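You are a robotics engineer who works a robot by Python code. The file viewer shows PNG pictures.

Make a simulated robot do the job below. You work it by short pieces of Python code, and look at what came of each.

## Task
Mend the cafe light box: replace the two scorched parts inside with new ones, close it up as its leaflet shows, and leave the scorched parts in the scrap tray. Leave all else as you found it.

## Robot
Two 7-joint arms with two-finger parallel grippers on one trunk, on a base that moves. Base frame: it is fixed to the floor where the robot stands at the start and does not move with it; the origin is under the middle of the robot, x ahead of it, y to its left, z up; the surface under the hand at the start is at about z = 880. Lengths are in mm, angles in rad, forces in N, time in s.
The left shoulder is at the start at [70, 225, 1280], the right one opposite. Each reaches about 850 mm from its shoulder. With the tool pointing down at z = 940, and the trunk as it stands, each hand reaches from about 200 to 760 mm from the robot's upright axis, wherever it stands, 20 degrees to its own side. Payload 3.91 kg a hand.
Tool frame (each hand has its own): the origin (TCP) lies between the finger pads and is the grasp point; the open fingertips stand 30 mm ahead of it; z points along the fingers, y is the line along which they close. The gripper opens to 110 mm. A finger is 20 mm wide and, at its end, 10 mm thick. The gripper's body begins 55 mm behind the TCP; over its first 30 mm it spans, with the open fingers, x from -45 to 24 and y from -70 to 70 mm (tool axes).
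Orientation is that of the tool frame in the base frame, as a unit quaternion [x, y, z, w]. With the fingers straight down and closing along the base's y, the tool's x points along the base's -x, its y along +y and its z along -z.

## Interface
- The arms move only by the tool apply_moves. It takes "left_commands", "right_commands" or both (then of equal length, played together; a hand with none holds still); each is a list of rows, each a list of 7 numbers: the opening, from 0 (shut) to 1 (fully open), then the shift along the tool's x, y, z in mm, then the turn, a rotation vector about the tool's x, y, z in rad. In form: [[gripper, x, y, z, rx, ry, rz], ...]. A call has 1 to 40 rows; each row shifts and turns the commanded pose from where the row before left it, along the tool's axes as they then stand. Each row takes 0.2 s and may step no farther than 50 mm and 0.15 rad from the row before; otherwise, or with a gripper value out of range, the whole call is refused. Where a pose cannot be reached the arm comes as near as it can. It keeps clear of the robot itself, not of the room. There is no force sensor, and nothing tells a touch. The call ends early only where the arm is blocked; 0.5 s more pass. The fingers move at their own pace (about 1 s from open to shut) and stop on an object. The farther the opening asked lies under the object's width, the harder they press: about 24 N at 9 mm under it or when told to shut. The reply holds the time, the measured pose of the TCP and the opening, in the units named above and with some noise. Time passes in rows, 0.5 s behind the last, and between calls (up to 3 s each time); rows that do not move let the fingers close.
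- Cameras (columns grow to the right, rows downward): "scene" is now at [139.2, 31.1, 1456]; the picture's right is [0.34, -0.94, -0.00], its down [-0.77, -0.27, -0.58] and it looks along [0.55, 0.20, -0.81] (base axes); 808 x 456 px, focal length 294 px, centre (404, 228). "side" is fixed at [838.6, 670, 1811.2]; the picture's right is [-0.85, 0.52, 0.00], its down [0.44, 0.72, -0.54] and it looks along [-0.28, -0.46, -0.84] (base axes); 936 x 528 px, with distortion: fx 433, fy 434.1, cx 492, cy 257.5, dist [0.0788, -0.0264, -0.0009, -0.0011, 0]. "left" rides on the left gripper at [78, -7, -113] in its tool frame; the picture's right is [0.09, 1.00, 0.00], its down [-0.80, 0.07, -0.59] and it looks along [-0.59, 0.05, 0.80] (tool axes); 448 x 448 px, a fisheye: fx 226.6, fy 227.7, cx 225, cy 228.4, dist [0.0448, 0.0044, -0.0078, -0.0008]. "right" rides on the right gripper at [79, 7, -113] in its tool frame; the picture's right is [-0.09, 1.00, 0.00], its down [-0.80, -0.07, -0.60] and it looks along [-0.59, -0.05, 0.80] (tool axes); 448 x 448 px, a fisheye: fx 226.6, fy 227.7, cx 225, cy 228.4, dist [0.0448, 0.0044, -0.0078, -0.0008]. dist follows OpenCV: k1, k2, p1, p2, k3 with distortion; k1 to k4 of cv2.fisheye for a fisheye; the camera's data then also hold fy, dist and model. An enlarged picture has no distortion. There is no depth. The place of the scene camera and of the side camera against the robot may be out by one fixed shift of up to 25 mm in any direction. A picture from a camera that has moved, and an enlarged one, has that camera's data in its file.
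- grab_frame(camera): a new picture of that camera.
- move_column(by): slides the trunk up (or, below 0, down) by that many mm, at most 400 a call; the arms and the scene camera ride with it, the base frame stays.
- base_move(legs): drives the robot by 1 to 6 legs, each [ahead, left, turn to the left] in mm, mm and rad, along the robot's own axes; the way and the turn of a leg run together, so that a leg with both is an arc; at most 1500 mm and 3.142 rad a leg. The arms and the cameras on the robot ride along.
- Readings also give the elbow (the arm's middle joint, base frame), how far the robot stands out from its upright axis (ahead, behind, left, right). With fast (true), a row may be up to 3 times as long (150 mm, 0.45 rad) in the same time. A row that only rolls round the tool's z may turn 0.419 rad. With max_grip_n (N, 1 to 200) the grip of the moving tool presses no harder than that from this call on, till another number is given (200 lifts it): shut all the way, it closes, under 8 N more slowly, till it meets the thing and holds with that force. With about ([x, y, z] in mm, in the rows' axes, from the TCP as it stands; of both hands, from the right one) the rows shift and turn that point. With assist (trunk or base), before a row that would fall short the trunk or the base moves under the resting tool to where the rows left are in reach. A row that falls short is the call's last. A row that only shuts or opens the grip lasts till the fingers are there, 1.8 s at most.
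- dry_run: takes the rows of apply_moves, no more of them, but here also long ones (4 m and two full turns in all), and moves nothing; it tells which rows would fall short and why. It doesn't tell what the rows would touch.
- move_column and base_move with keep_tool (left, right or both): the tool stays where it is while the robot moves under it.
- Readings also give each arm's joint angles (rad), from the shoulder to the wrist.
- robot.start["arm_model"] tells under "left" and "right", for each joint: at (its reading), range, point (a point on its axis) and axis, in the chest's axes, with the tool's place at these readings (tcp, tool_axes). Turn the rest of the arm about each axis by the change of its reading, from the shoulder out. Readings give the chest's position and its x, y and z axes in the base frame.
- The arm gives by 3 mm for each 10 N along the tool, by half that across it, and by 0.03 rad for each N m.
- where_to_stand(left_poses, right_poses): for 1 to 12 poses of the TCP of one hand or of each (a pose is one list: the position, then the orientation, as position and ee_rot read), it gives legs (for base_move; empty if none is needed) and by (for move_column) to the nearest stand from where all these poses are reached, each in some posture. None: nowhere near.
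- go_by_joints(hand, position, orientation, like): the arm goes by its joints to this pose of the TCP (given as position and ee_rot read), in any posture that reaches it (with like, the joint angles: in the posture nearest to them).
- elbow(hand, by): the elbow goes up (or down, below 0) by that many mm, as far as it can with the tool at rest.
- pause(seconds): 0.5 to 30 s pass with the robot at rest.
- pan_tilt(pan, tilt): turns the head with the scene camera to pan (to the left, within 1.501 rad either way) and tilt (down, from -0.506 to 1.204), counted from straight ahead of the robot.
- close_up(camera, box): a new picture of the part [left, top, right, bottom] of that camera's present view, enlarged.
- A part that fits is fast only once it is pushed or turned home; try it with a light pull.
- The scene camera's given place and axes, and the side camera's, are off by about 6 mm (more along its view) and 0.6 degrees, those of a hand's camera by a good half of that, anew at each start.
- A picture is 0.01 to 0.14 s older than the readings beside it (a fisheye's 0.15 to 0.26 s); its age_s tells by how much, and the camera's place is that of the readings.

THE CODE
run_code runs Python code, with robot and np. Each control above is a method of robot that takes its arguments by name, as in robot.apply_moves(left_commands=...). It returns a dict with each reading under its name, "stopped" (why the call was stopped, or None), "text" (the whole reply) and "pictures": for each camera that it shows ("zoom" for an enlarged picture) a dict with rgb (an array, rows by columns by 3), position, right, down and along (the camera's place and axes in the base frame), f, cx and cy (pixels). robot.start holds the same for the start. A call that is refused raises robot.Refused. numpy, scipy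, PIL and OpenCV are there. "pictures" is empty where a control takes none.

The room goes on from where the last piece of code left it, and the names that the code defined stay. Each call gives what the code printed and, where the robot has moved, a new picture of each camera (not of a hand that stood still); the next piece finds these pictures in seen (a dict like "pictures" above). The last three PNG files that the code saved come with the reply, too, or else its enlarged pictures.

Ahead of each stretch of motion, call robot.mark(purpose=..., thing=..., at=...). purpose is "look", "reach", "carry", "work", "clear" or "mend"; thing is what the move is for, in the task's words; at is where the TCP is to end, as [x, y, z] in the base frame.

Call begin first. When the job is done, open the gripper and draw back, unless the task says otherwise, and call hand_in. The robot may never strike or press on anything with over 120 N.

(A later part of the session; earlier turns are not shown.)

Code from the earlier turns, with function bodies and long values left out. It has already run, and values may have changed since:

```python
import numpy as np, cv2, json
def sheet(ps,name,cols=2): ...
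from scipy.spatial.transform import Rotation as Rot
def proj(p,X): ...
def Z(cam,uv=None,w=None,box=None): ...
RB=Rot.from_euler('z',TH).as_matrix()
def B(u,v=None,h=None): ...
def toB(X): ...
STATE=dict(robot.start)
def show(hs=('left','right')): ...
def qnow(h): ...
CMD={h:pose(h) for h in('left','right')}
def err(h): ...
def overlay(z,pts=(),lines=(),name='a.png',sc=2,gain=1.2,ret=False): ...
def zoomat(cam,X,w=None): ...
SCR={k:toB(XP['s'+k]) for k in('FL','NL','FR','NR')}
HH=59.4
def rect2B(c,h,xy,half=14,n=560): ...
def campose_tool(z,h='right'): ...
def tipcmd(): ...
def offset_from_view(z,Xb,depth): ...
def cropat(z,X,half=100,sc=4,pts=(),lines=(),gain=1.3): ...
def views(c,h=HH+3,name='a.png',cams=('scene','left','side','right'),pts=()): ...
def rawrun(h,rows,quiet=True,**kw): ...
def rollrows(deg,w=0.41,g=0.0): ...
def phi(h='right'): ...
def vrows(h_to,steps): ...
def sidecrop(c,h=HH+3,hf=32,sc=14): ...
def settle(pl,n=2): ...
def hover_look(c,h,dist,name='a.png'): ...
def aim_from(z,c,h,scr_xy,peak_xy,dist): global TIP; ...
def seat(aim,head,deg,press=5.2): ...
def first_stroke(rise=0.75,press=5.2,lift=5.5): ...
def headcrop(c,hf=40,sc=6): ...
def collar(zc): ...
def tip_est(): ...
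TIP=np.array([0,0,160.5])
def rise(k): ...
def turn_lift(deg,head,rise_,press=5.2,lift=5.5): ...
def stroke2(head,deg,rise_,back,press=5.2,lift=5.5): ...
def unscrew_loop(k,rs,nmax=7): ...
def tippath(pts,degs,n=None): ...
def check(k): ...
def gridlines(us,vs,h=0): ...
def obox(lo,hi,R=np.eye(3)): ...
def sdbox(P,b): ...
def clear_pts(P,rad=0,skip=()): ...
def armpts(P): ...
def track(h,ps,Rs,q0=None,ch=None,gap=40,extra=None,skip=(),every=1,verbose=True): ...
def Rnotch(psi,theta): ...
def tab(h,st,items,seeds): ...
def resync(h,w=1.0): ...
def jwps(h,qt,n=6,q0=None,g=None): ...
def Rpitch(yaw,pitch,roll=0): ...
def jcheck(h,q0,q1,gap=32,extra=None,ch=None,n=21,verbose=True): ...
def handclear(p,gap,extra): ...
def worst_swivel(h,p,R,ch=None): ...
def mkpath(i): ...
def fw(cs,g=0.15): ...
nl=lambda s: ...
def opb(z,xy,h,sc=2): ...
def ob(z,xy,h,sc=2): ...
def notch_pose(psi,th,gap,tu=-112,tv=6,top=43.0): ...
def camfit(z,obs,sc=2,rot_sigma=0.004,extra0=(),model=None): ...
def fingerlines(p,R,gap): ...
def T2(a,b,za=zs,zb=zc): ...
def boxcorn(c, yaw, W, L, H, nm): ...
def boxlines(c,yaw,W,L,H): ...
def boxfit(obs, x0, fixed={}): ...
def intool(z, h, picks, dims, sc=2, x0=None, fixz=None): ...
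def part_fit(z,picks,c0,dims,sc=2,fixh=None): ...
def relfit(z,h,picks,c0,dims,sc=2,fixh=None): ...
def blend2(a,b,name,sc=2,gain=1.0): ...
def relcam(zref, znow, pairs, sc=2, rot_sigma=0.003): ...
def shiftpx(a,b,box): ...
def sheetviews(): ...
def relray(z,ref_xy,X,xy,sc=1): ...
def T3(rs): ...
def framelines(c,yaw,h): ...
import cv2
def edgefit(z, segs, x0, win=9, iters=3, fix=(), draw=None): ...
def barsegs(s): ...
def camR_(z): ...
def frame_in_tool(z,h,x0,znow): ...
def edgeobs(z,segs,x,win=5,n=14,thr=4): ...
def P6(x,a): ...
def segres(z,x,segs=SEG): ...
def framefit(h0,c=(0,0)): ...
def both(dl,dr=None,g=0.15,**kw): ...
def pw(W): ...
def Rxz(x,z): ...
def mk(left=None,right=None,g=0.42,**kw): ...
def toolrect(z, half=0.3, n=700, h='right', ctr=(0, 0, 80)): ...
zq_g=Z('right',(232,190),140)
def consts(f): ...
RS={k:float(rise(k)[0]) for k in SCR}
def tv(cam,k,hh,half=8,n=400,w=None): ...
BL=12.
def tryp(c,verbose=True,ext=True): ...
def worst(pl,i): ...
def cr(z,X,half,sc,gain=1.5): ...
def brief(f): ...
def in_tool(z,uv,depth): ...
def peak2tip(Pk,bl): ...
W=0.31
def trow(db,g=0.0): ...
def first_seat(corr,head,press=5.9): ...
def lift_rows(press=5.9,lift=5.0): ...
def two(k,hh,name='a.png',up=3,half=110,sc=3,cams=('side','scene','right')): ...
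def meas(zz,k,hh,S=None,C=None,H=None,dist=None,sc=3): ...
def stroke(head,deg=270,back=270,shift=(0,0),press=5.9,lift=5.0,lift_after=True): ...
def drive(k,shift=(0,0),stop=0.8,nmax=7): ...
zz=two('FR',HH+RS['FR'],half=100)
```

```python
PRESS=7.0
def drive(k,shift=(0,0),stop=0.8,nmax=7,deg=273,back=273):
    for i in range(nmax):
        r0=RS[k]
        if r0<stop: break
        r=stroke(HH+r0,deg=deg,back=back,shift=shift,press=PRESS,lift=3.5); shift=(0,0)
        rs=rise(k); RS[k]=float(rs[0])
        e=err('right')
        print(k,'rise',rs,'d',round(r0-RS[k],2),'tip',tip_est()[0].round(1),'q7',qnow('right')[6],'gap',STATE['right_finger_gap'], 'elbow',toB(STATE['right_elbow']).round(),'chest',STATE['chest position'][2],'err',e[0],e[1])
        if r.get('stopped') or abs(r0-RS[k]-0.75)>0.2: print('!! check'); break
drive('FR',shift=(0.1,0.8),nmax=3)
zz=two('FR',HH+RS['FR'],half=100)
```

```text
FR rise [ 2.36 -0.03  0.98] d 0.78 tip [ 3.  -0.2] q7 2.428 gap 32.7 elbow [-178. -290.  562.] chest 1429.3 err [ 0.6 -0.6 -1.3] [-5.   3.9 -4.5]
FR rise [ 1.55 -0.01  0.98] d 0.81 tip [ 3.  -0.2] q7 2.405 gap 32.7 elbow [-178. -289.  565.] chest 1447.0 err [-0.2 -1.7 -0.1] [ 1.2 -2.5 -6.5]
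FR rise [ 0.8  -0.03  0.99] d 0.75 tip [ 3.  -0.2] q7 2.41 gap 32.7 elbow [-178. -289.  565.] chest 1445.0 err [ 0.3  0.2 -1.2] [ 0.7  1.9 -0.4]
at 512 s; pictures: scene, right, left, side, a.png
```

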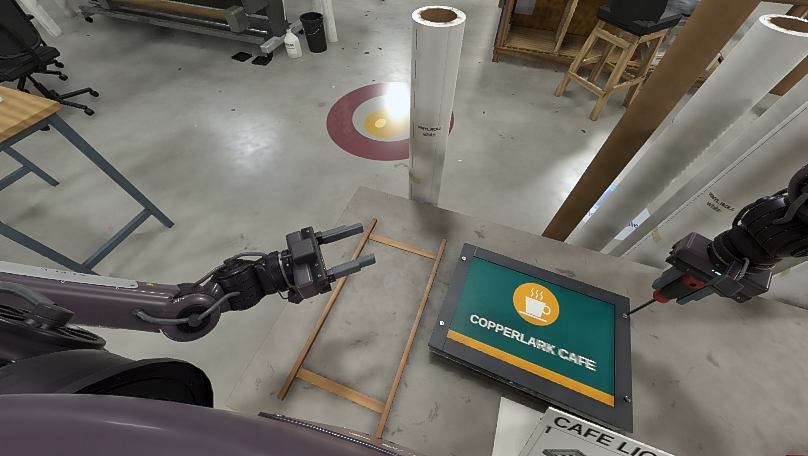

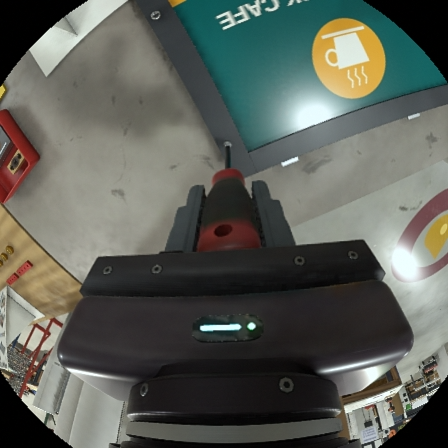

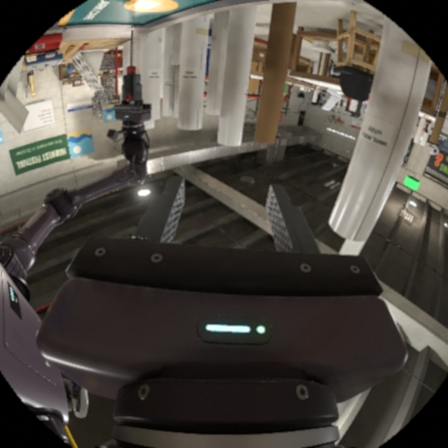

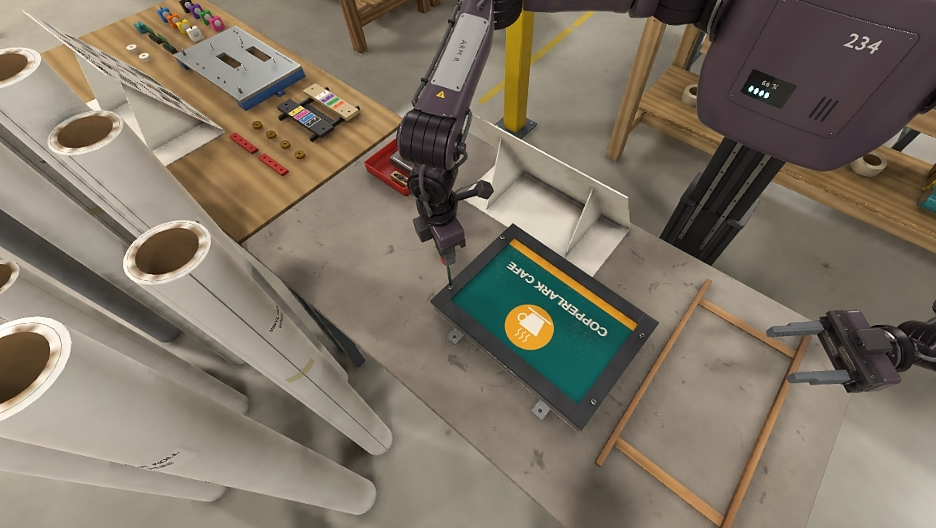

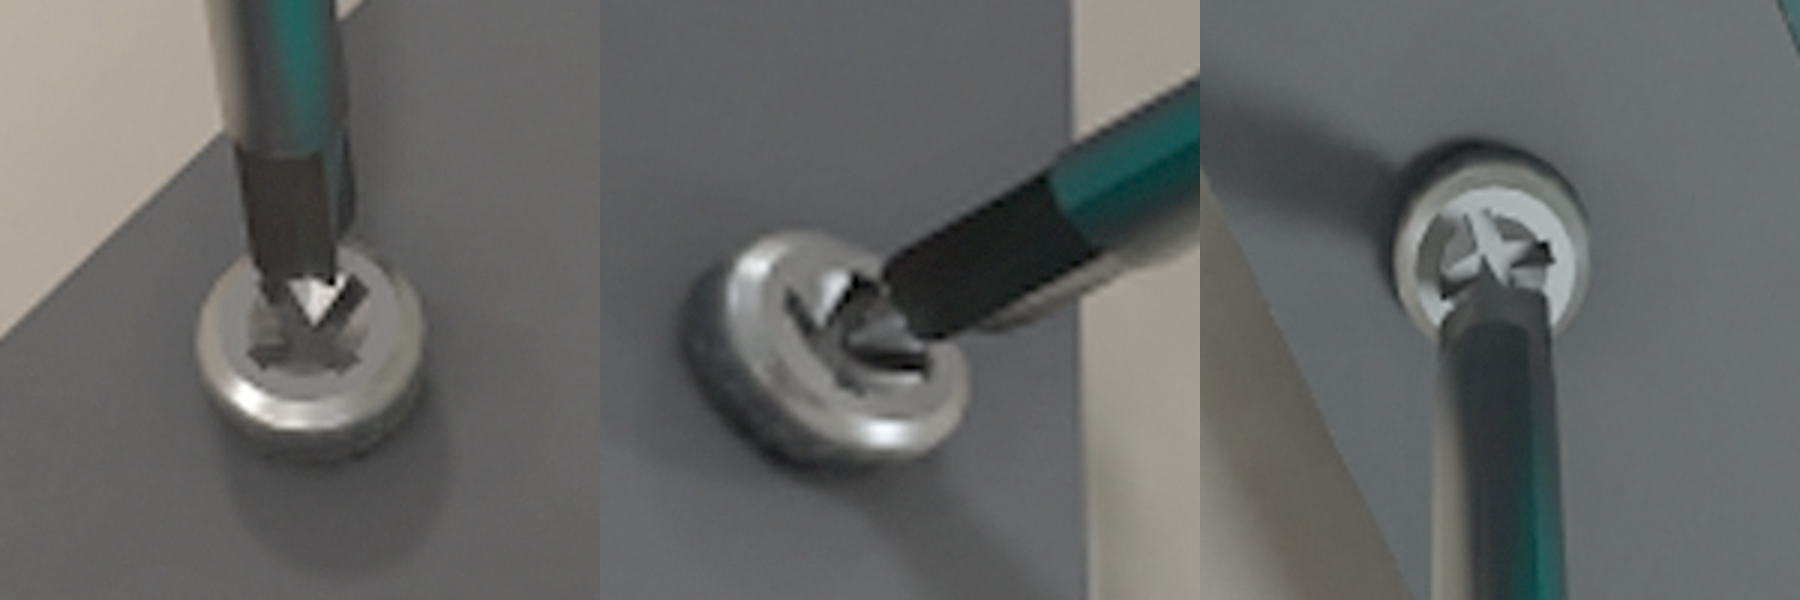

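```python
def twist_state(k):
    e=err('right'); rs=rise(k)
    print(k,'phi',round(phi(),1),'rise',rs,'gap',STATE['right_finger_gap'],'q7',qnow('right')[6],'err',e[0],e[1],'tip',tip_est()[0].round(1))
    return rs
r=stroke(HH+RS['FR'],deg=255,back=273,press=PRESS+0.3,lift_after=False)
twist_state('FR')
zz=two('FR',HH,half=100)
zA=Z('right',(232,190),140)
sheet([overlay(zq_g,sc=2,ret=True),overlay(zA,sc=2,ret=True)],'b.png',2)
```

```text
FR phi 177.0 rise [ 0.05 -0.01  0.99] gap 32.6 q7 2.061 err [1.2 0.6 2.7] [-7.5  3.4 -3.9] tip [3.5 0.3]
at 518 s; pictures: scene, right, left, side, a.png, b.png
```

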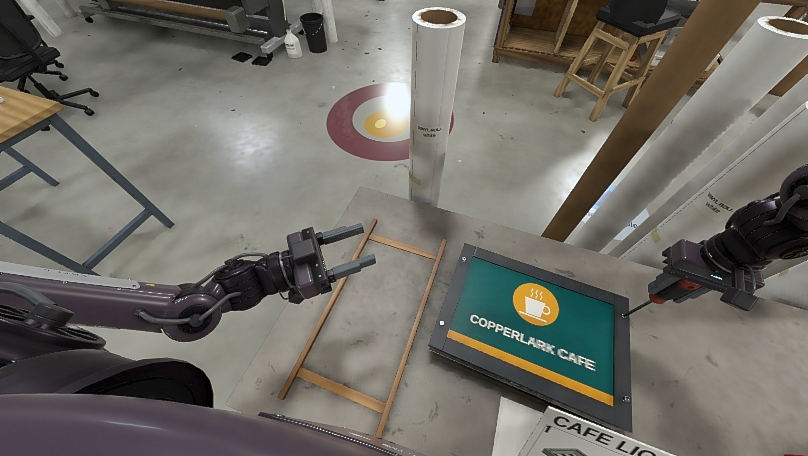

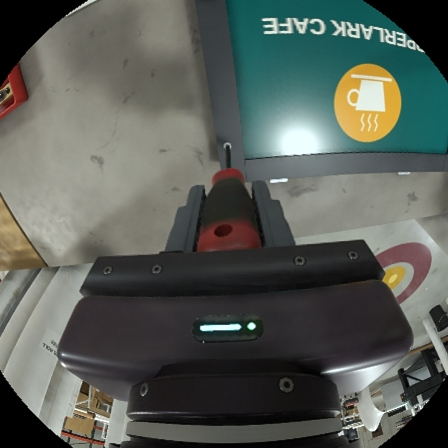

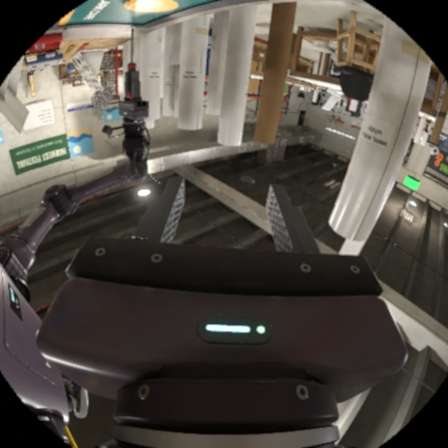

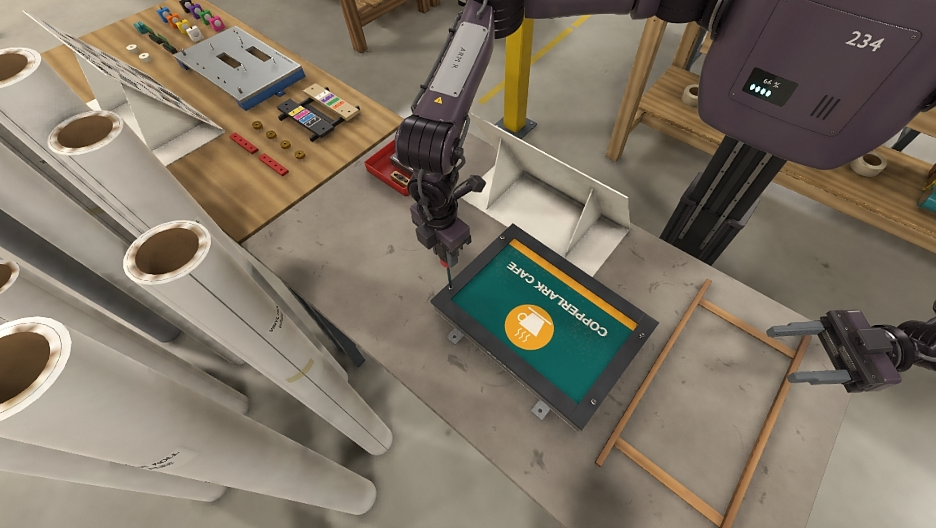

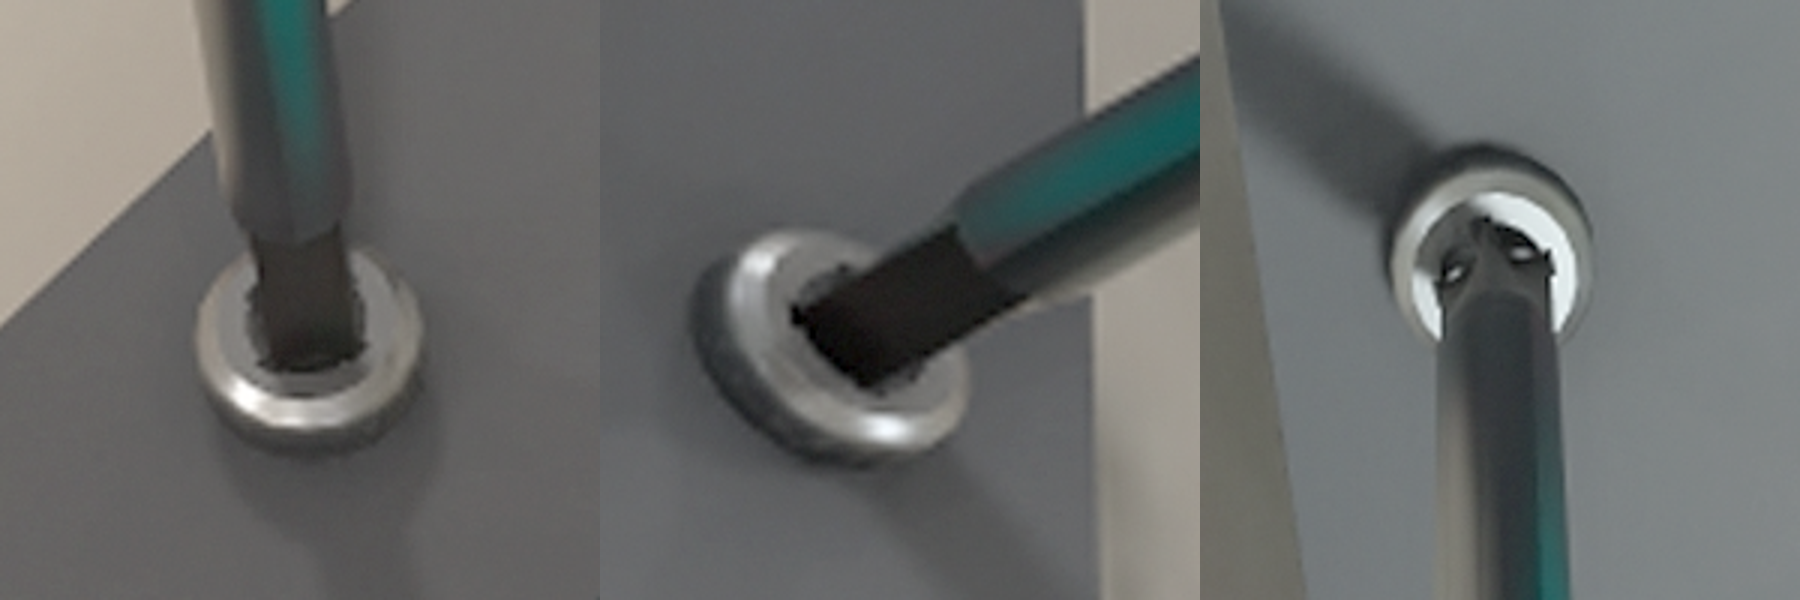

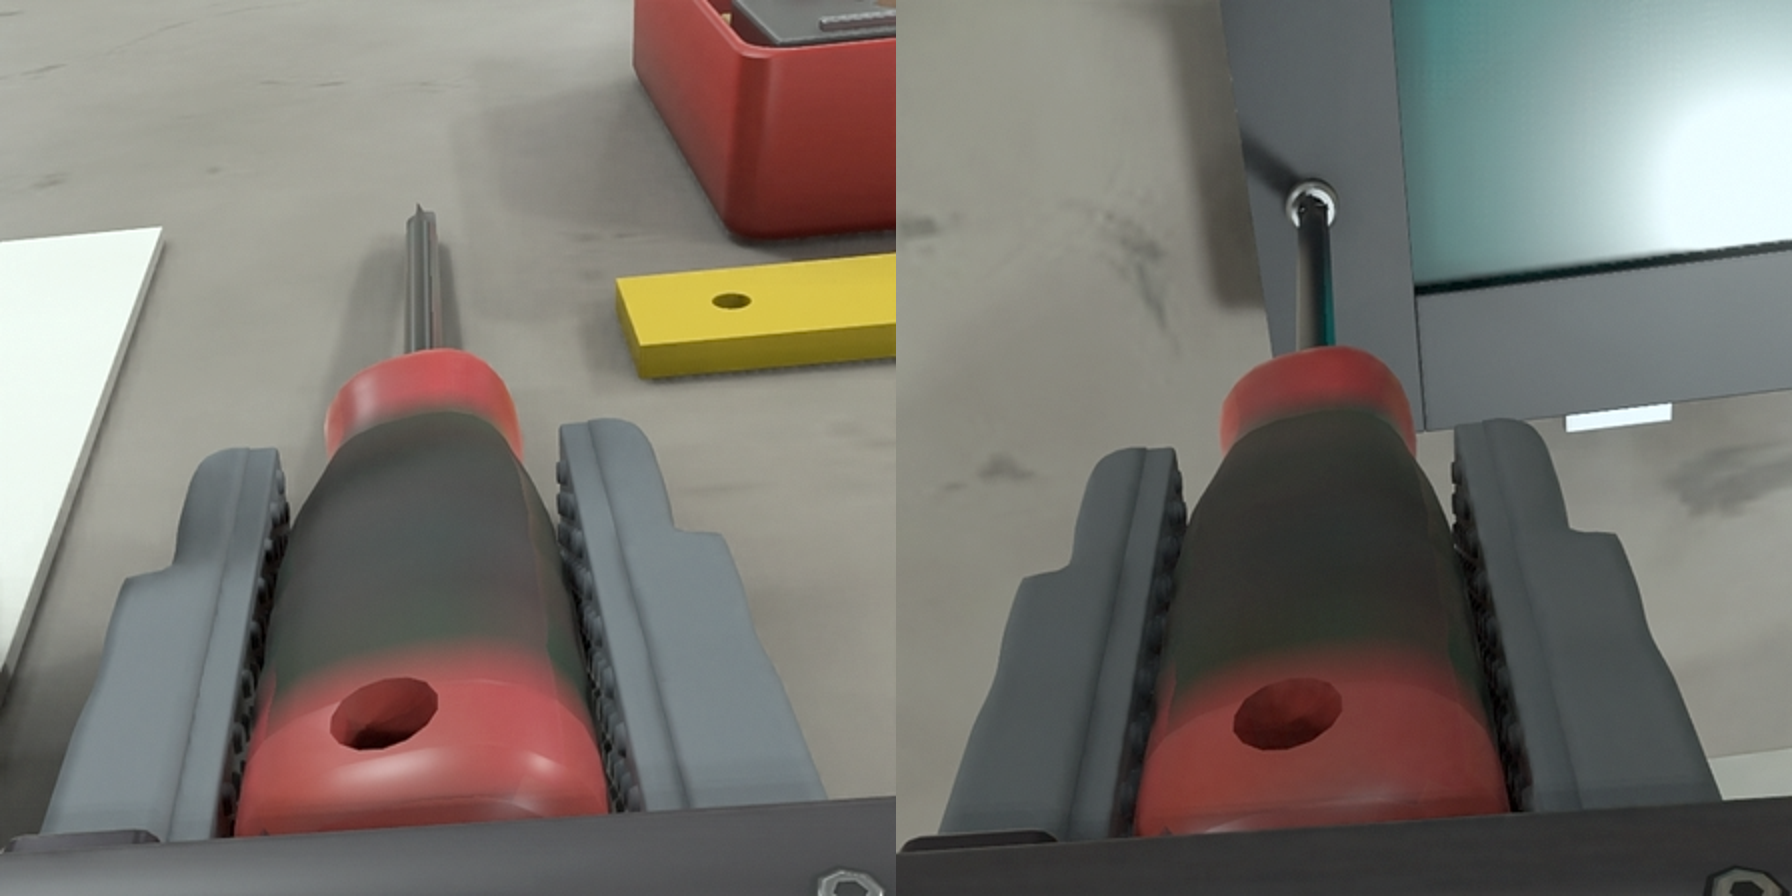

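```python
def hole(z=None):
    """twist of the handle in the grip (deg, from the hanging hole), by template match against the reference"""
    z=z or Z('right',(232,190),140)
    def prep(q):
        a=q['rgb'][:,:,0].astype(np.float32); a=np.log(a+8); g=cv2.GaussianBlur(a,(0,0),1.0)
        return np.hypot(cv2.Sobel(g,cv2.CV_32F,1,0),cv2.Sobel(g,cv2.CV_32F,0,1)).clip(0,0.5)
    A=prep(zA); Bq=prep(z); t=A[333:381,162:230]
    r=cv2.matchTemplate(Bq[310:400,110:290],t,cv2.TM_CCOEFF_NORMED); y,x=np.unravel_index(r.argmax(),r.shape)
    dx=0
    if 0<x<r.shape[1]-1: dx=0.5*(r[y,x-1]-r[y,x+1])/(r[y,x-1]-2*r[y,x]+r[y,x+1])
    return round(-(x+dx+110-162)/1.7,1),y+310-333,round(float(r.max()),2)
print('ref',hole(zq_g),hole())
BOXREF=Z('side',(540,330),300)
def twist_state(k):
    e=err('right'); rs=rise(k)
    print(k,'phi',round(phi(),1),'rise',rs,'gap',STATE['right_finger_gap'],'q7',qnow('right')[6],'err',e[0],e[1],'twist',hole())
    return rs
rawrun('right',rollrows(-20,0.18))
twist_state('FR')
zz=two('FR',HH,half=100)
```

```text
ref (np.float64(2.3), np.int64(0), 0.69) (np.float64(0.0), np.int64(0), 0.99)
FR phi 157.0 rise [-0.01 -0.02  0.99] gap 32.7 q7 2.428 err [1.3 0.2 2.6] [-3.1  3.3 -3.6] twist (np.float64(-0.0), np.int64(0), 0.75)
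at 519 s; pictures: scene, right, left, side, a.png
```

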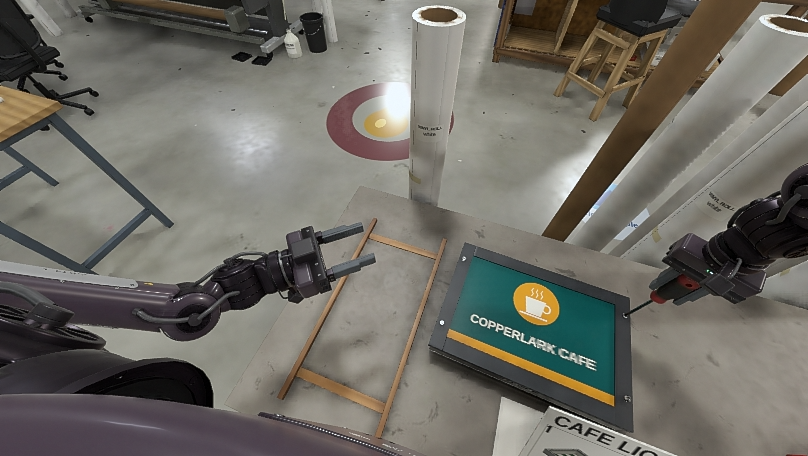

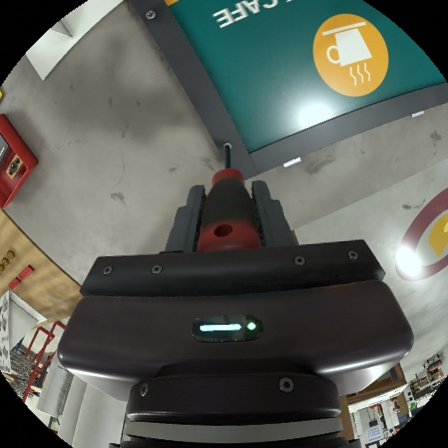

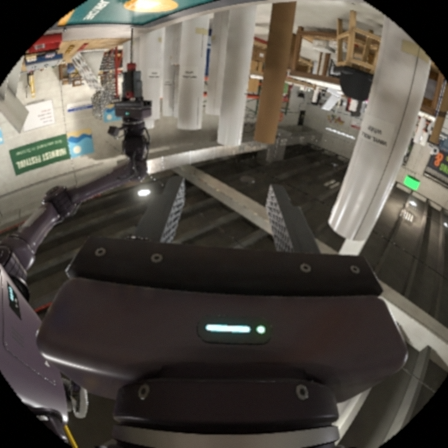

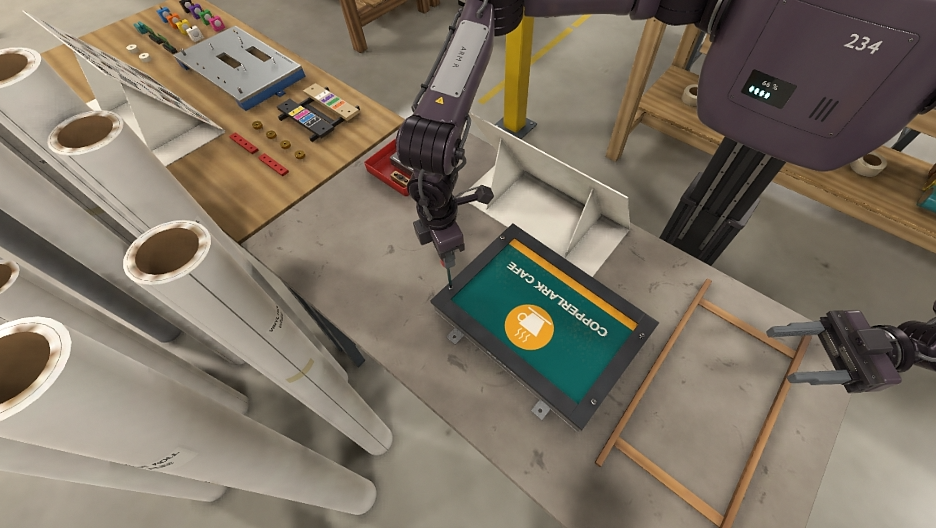

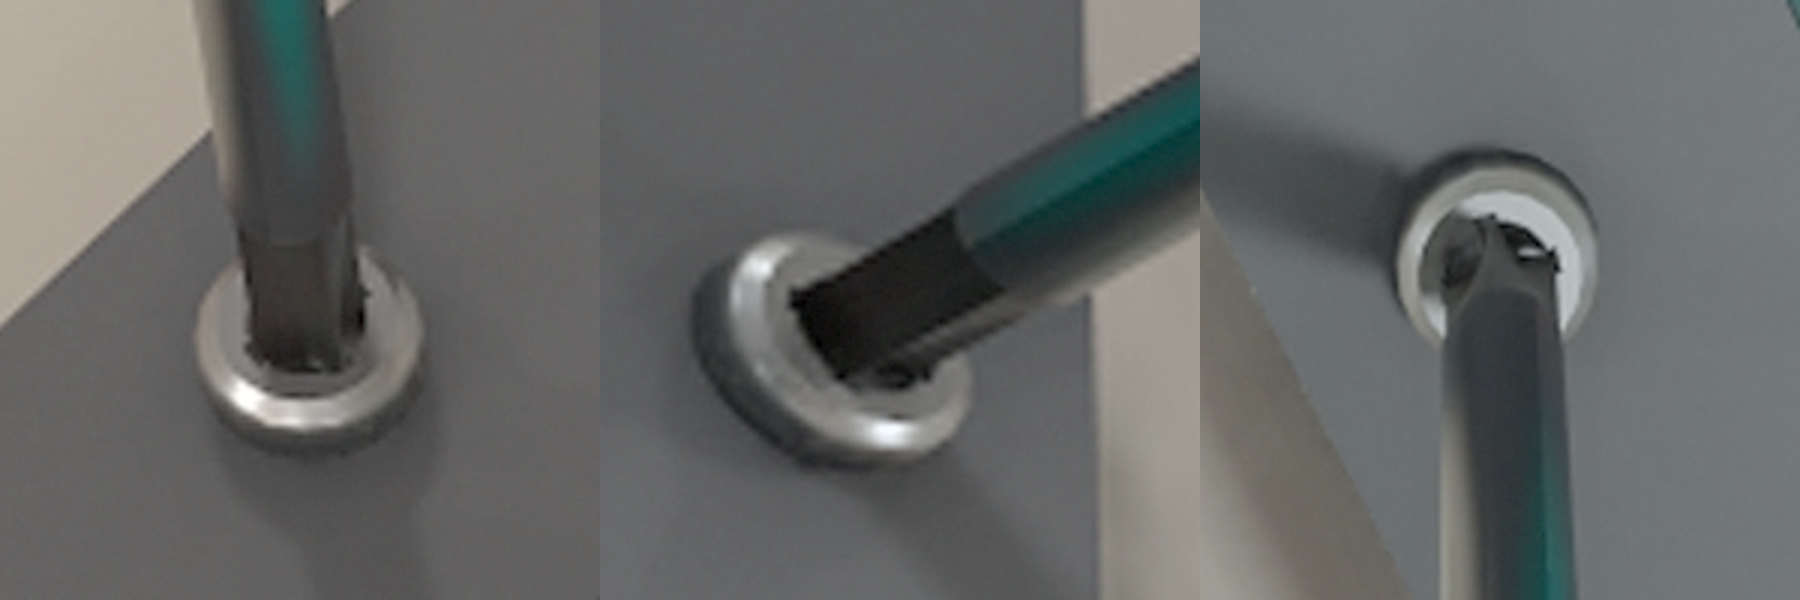

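```python
rawrun('right',rollrows(-24,0.15))
twist_state('FR')
zz=two('FR',HH,half=100)
```

```text
FR phi 133.0 rise [-0.01 -0.01  0.99] gap 32.7 q7 2.824 err [ 0.6 -0.1  3.3] [-1.7  1.1 -0.3] twist (np.float64(-0.1), np.int64(0), 0.78)
at 520 s; pictures: scene, right, left, side, a.png
```

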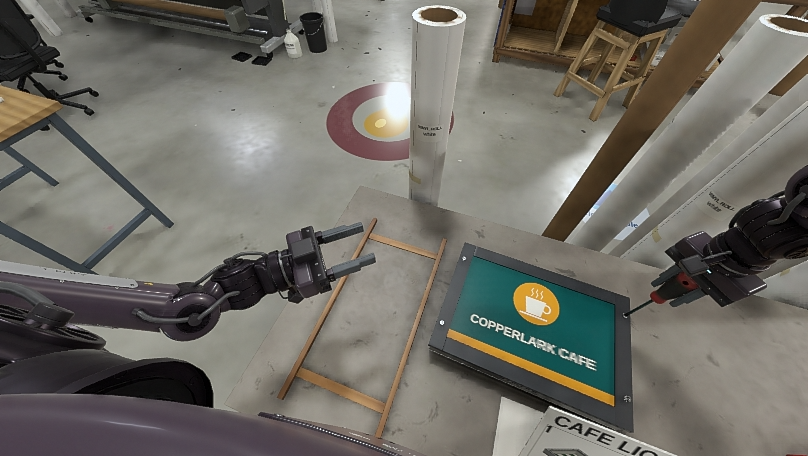

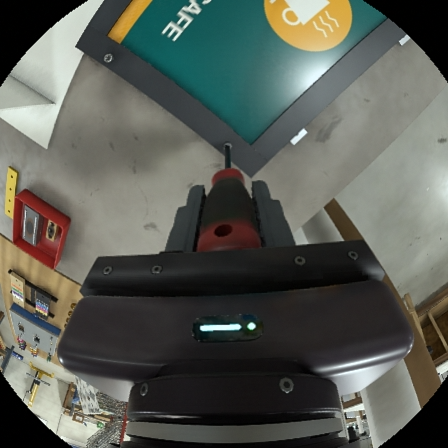

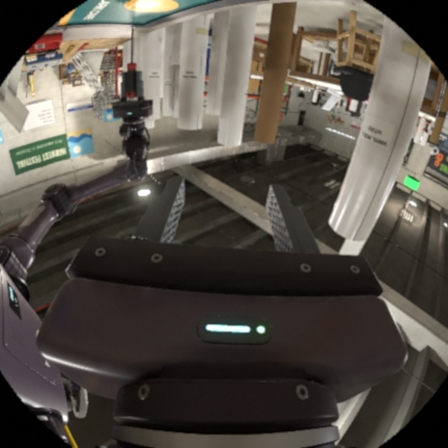

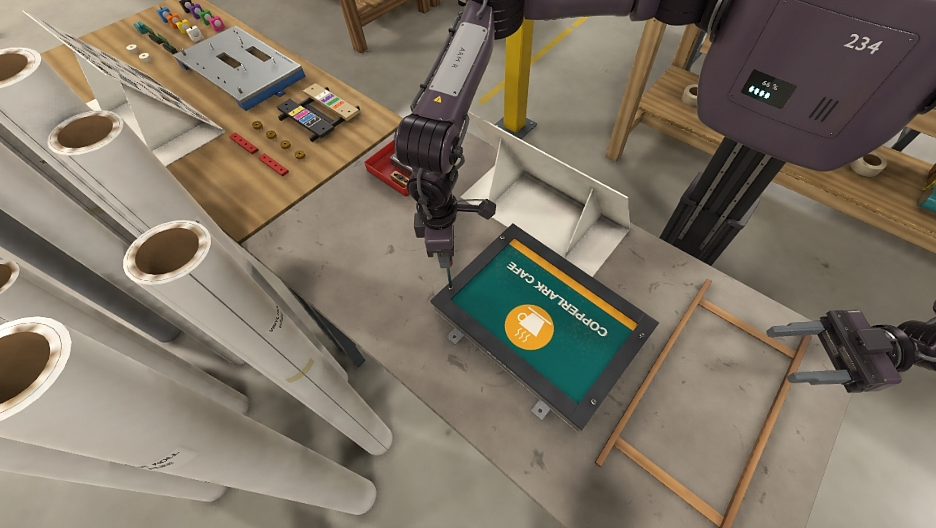

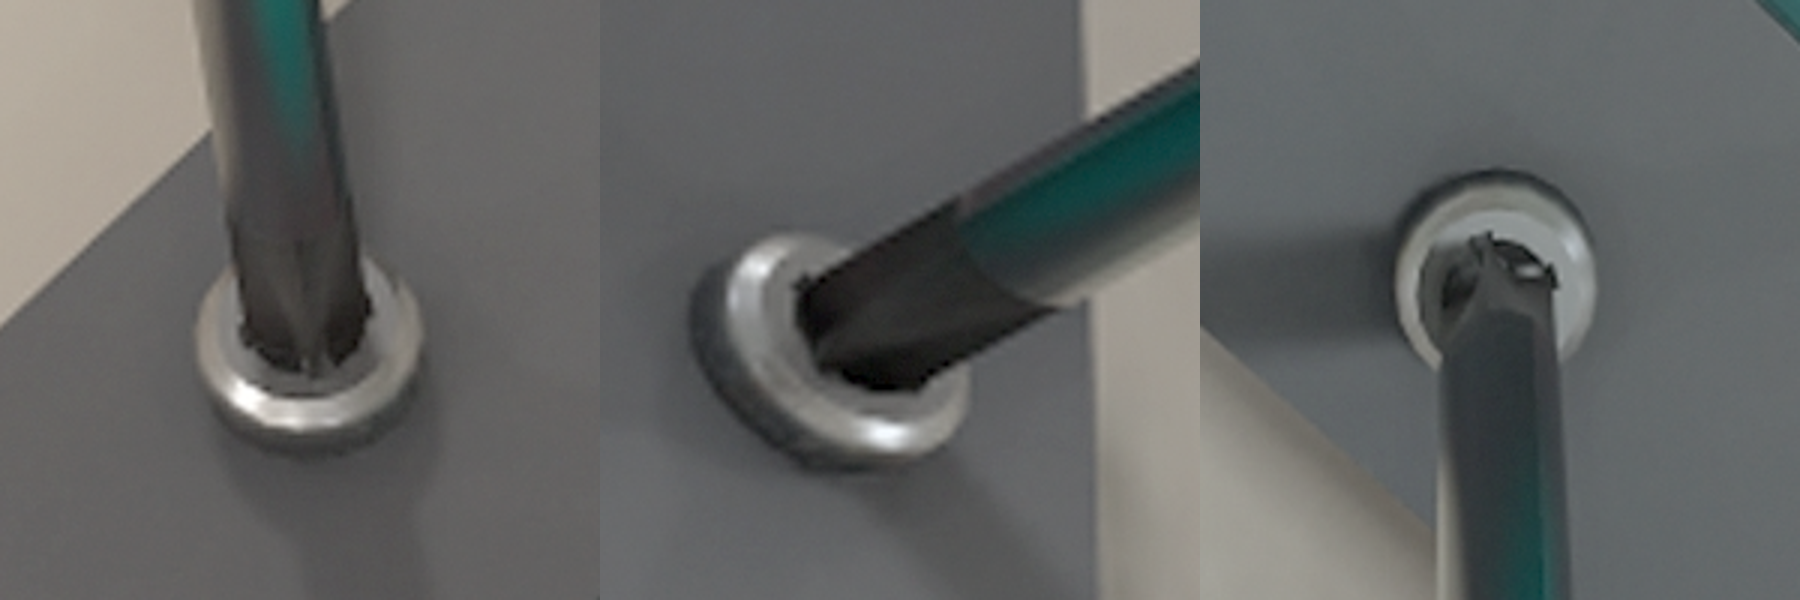

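```python
rawrun('right',lift_rows(PRESS,3.5)[1:])
print('lifted',rise('FR'),hole())
zz=two('FR',HH,half=100,name='b.png')
W0=W; W=0.2
r=stroke(HH,deg=48,back=183,press=PRESS,lift_after=False)
W=W0
twist_state('FR')
zz=two('FR',HH,half=100)
```

```text
lifted [ 0.07 -0.02  0.99] (np.float64(-0.0), np.int64(0), 0.78)
FR phi -92.0 rise [ 0.01 -0.02  0.99] gap 32.7 q7 0.539 err [-0.8  0.6  3.3] [-2.8  0.5  6.5] twist (np.float64(-0.2), np.int64(0), 0.85)
at 525 s; pictures: scene, right, left, side, b.png, a.png
```

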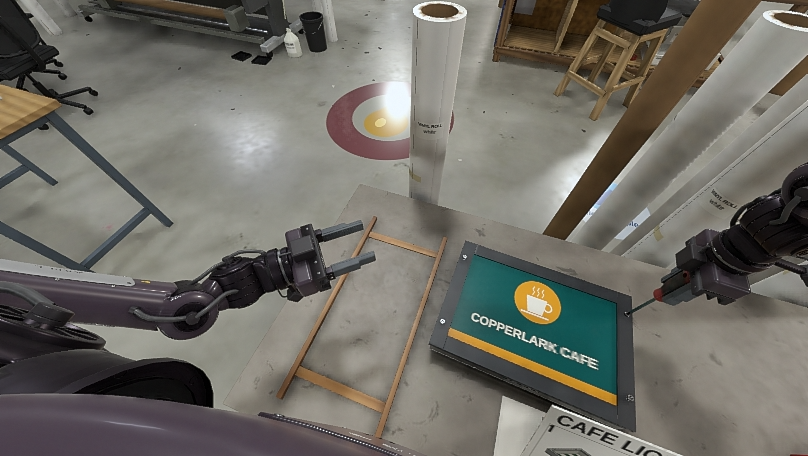

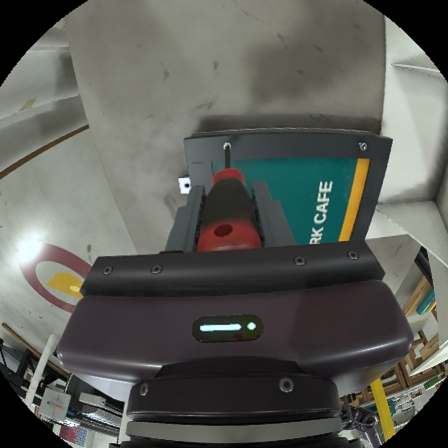

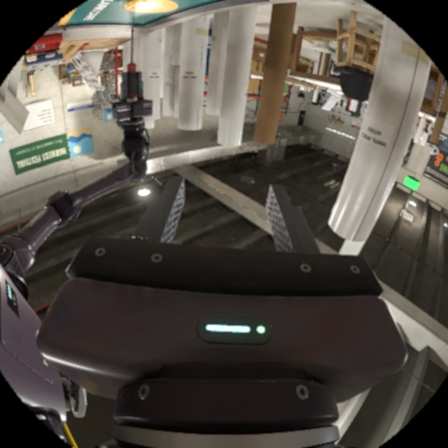

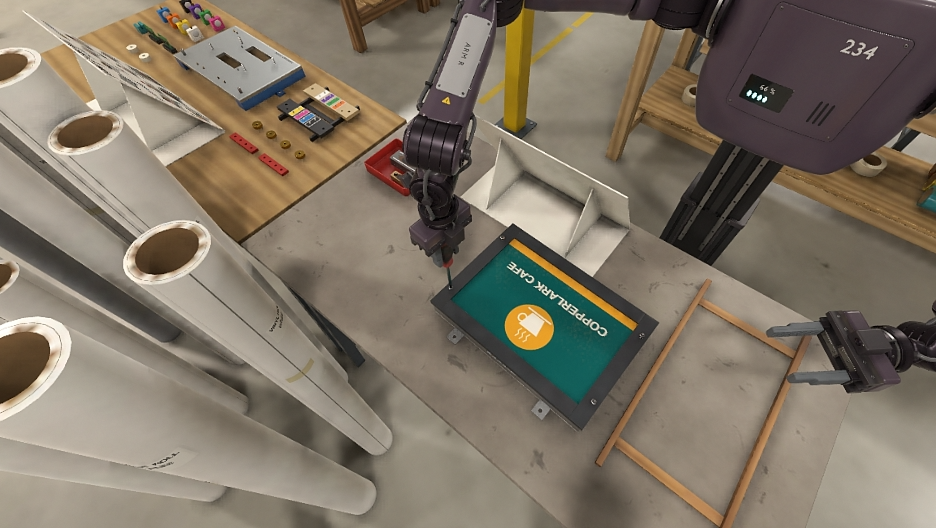

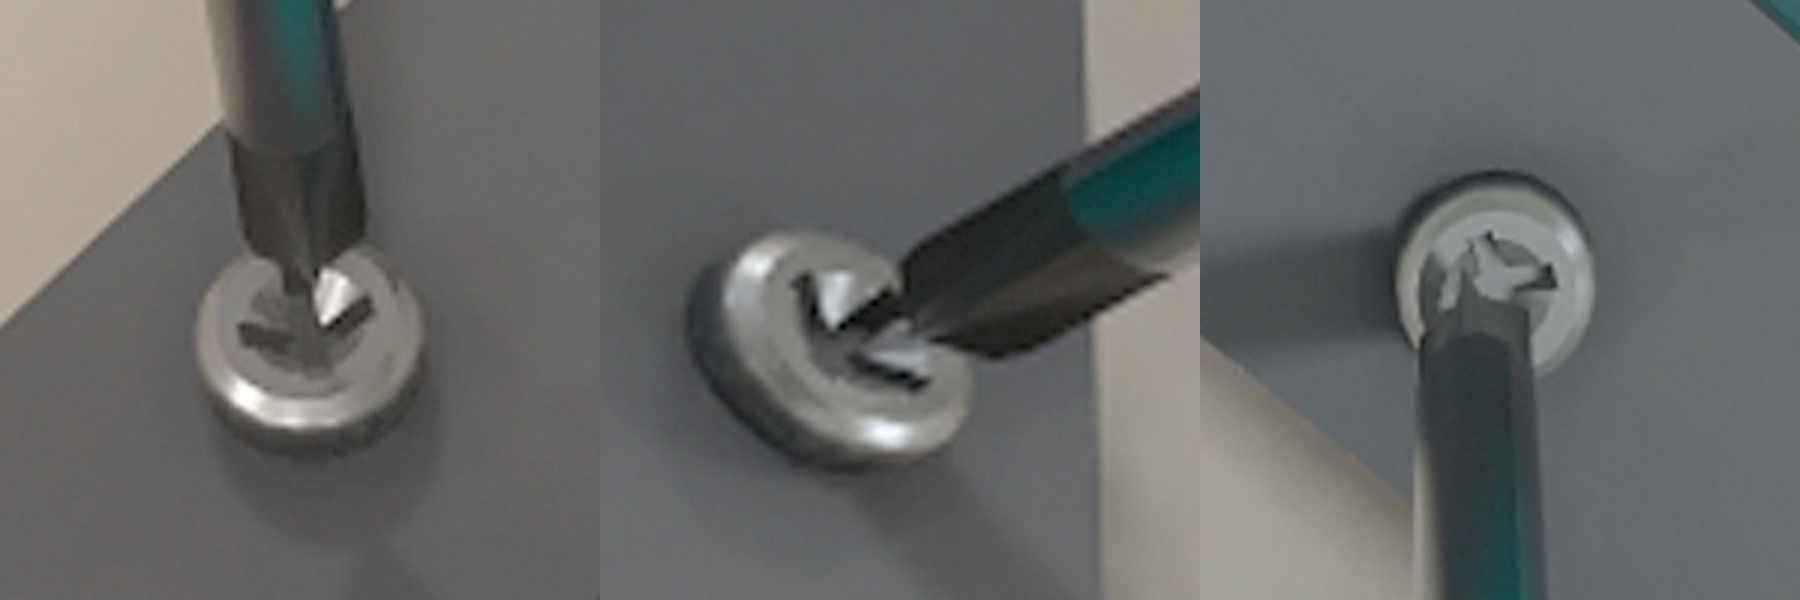

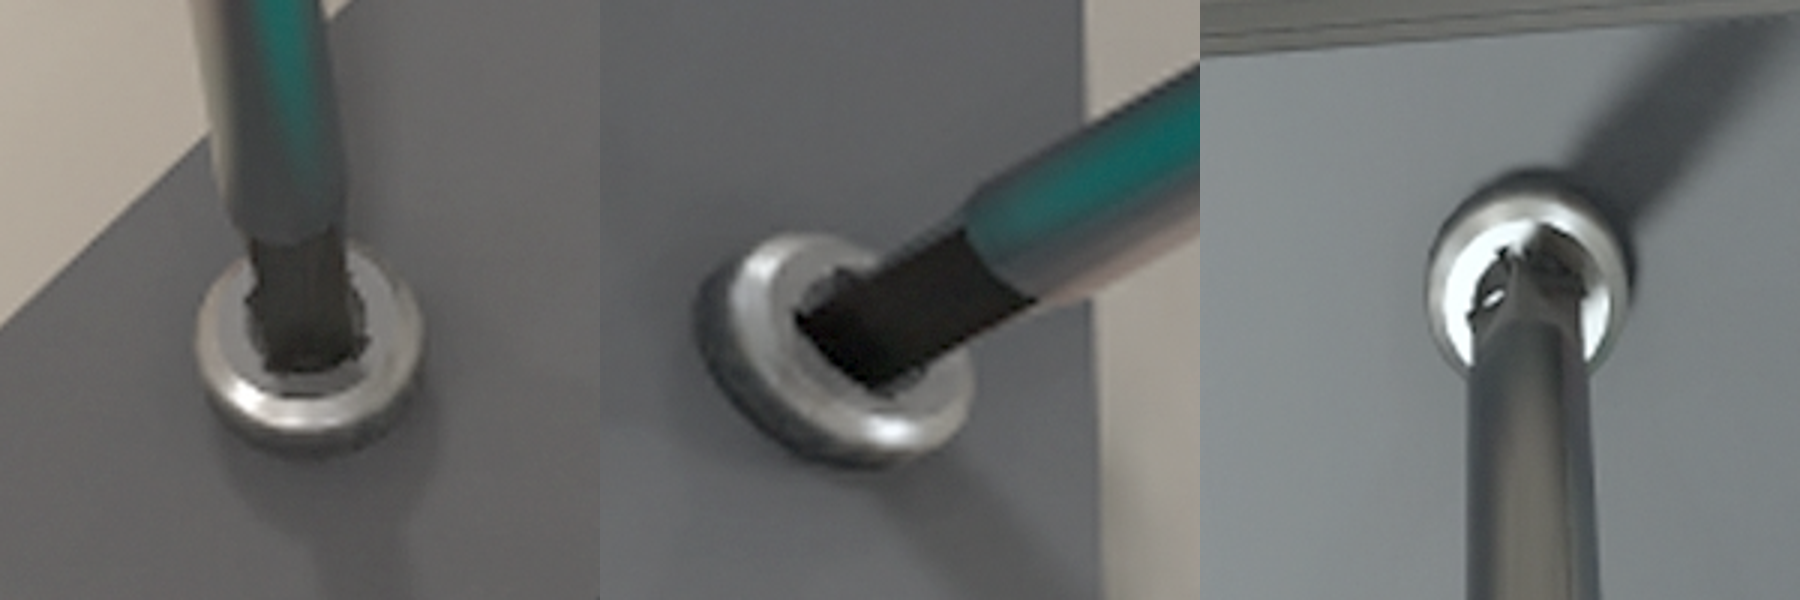

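```python
def rollmeas(k,n=2,show_=False):
    """actual minus commanded roll of the right tool (mrad, + = anticlockwise), from the frame's inner short edge"""
    sg=np.sign(SCR[k][1]); out=[]
    for i in range(n):
        z=zoomat('right',B(0,sg*172,55.7),300)
        us=np.linspace(-100,100,81); vs=sg*np.linspace(165,179,57)
        U,Vv=np.meshgrid(us,vs,indexing='ij')
        uv=proj(z,B(0,0,0)+np.stack([U.ravel(),Vv.ravel(),np.full(U.size,55.7)],1)@RB.T).astype(np.float32).reshape(len(us),len(vs),2)
        im=cv2.remap(z['rgb'].astype(np.float32),uv[...,0],uv[...,1],cv2.INTER_LINEAR)
        t=(im[...,1]-im[...,0])/(im[...,1]+im[...,0]+10)
        g=-np.gradient(cv2.GaussianBlur(t,(5,1),1.2),axis=1)
        j=g[:,3:-3].argmax(1)+3; ok=g[np.arange(len(us)),j]>0.012
        a,b,c_=[g[np.arange(len(us)),j+d] for d in(-1,0,1)]
        v=np.interp(j+0.5*(a-c_)/(a-2*b+c_-1e-9),np.arange(len(vs)),vs)
        if ok.sum()<12: return None
        for it in range(4):
            pf=np.polyfit(us[ok],v[ok],1); r=v-np.polyval(pf,us); ok&=np.abs(r)<max(0.15,2.5*r[ok].std())
        t_,R=campose_tool(z); e=Rot.from_matrix(R@CMD['right'][1].T).as_rotvec()@RB*1000
        out.append((e[2]-pf[0]*1000,ok.sum(),r[ok].std(),e[2]))
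    return np.array(out).round(2)
print(rollmeas('FR',3))
```

```text
[[43.   68.    0.47  6.39]
 [42.99 68.    0.49  6.39]
 [43.06 68.    0.5   6.39]]
at 525 s; pictures: 1454_zoom.png, 1456_zoom.png, 1458_zoom.png
```

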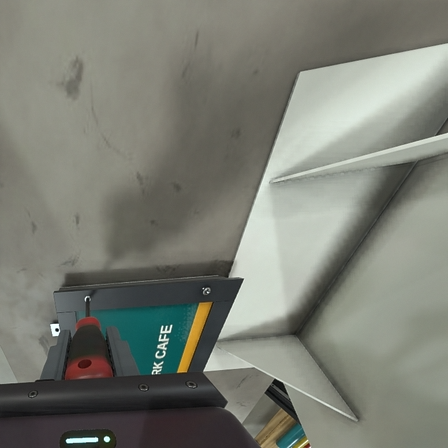

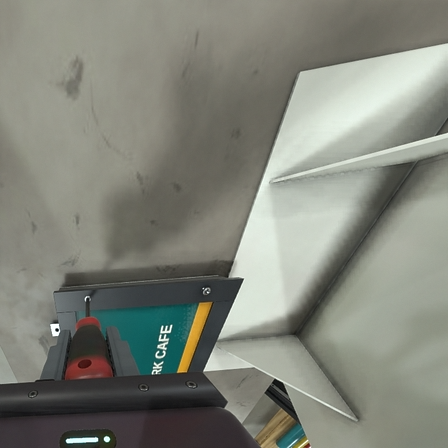

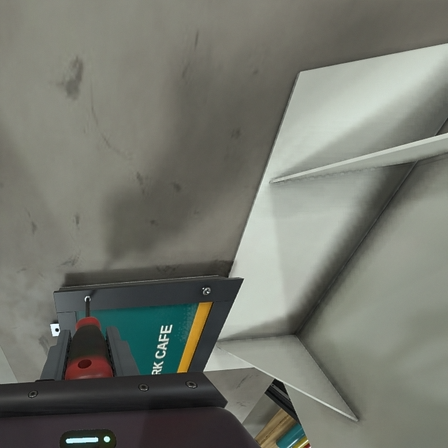

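```python
def edge_v(k,u0,hu=10,dbg=None):
    sg=np.sign(SCR[k][1])
    z=zoomat('right',B(u0,sg*172,55.7),38)
    us=np.linspace(u0-hu,u0+hu,21); vs=sg*np.linspace(166,178,121)
    U,Vv=np.meshgrid(us,vs,indexing='ij')
    uv=proj(z,B(0,0,0)+np.stack([U.ravel(),Vv.ravel(),np.full(U.size,55.7)],1)@RB.T).astype(np.float32).reshape(len(us),len(vs),2)
    im=cv2.remap(z['rgb'].astype(np.float32),uv[...,0],uv[...,1],cv2.INTER_LINEAR)
    if dbg is not None: dbg.append(cv2.resize(np.clip(im*1.5,0,255).astype(np.uint8),(363,200)))
    t=((im[...,1]-im[...,0])/(im[...,1]+im[...,0]+10)).mean(0)
    g=-np.gradient(cv2.GaussianBlur(t[None],(0,0),1.5)[0]); j=g[4:-4].argmax()+4
    a,b,c_=g[j-1:j+2]
    return np.interp(j+0.5*(a-c_)/(a-2*b+c_-1e-9),np.arange(len(vs)),vs),b,z
def rollmeas(k,us=(-65,-15,35)):
    dbg=[]; o=[edge_v(k,u,dbg=dbg) for u in us]
    v=np.array([x[0] for x in o]); pf=np.polyfit(us,v,1)
    t_,R=campose_tool(o[0][2]); e=Rot.from_matrix(R@CMD['right'][1].T).as_rotvec()@RB*1000
    sheet(dbg,'c.png',3)
    return 'wind-up %.1f mrad (pic pose %.1f) v %s g %s'%(e[2]-pf[0]*1000,e[2],v.round(2),np.round([x[1] for x in o],3))
print(rollmeas('FR')); print(rollmeas('FR'))
```

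```text
wind-up -22.4 mrad (pic pose 6.4) v [-172.02 -166.93 -169.13] g [0.001 0.058 0.044]
wind-up 11.4 mrad (pic pose 6.4) v [-168.62 -166.92 -169.12] g [0.001 0.057 0.044]
at 525 s; pictures: c.png
```

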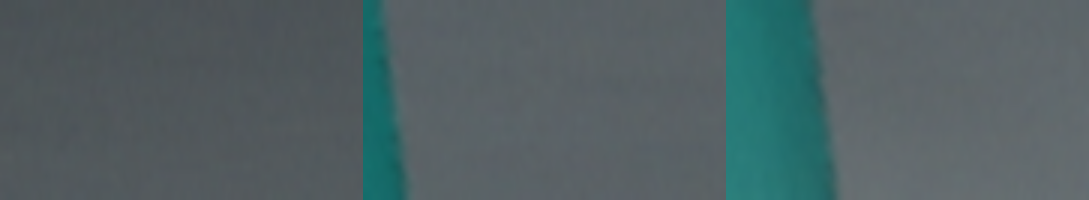

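```python
Z0=[[0,0,0,0,0,0,0]]
rawrun('right',rollrows(-45,0.2)+Z0*2)
twist_state('FR'); print(rollmeas('FR'))
zz=two('FR',HH,half=100)
b2=Z('side',(540,330),300); print('box shift px',shiftpx(BOXREF,b2,(560,330,760,500)))
```

```text
FR phi -137.0 rise [-0.05 -0.01  0.99] gap 32.7 q7 1.299 err [ 1.9 -1.2  4.2] [-2.8  3.5  7.9] twist (np.float64(-0.1), np.int64(0), 0.81)
wind-up 11.9 mrad (pic pose 7.8) v [-171.74 -171.92 -172.15] g [0.089 0.071 0.028]
box shift px (array([0.01, 0.  ]), 1.0)
at 527 s; pictures: scene, right, left, side, c.png, a.png
```

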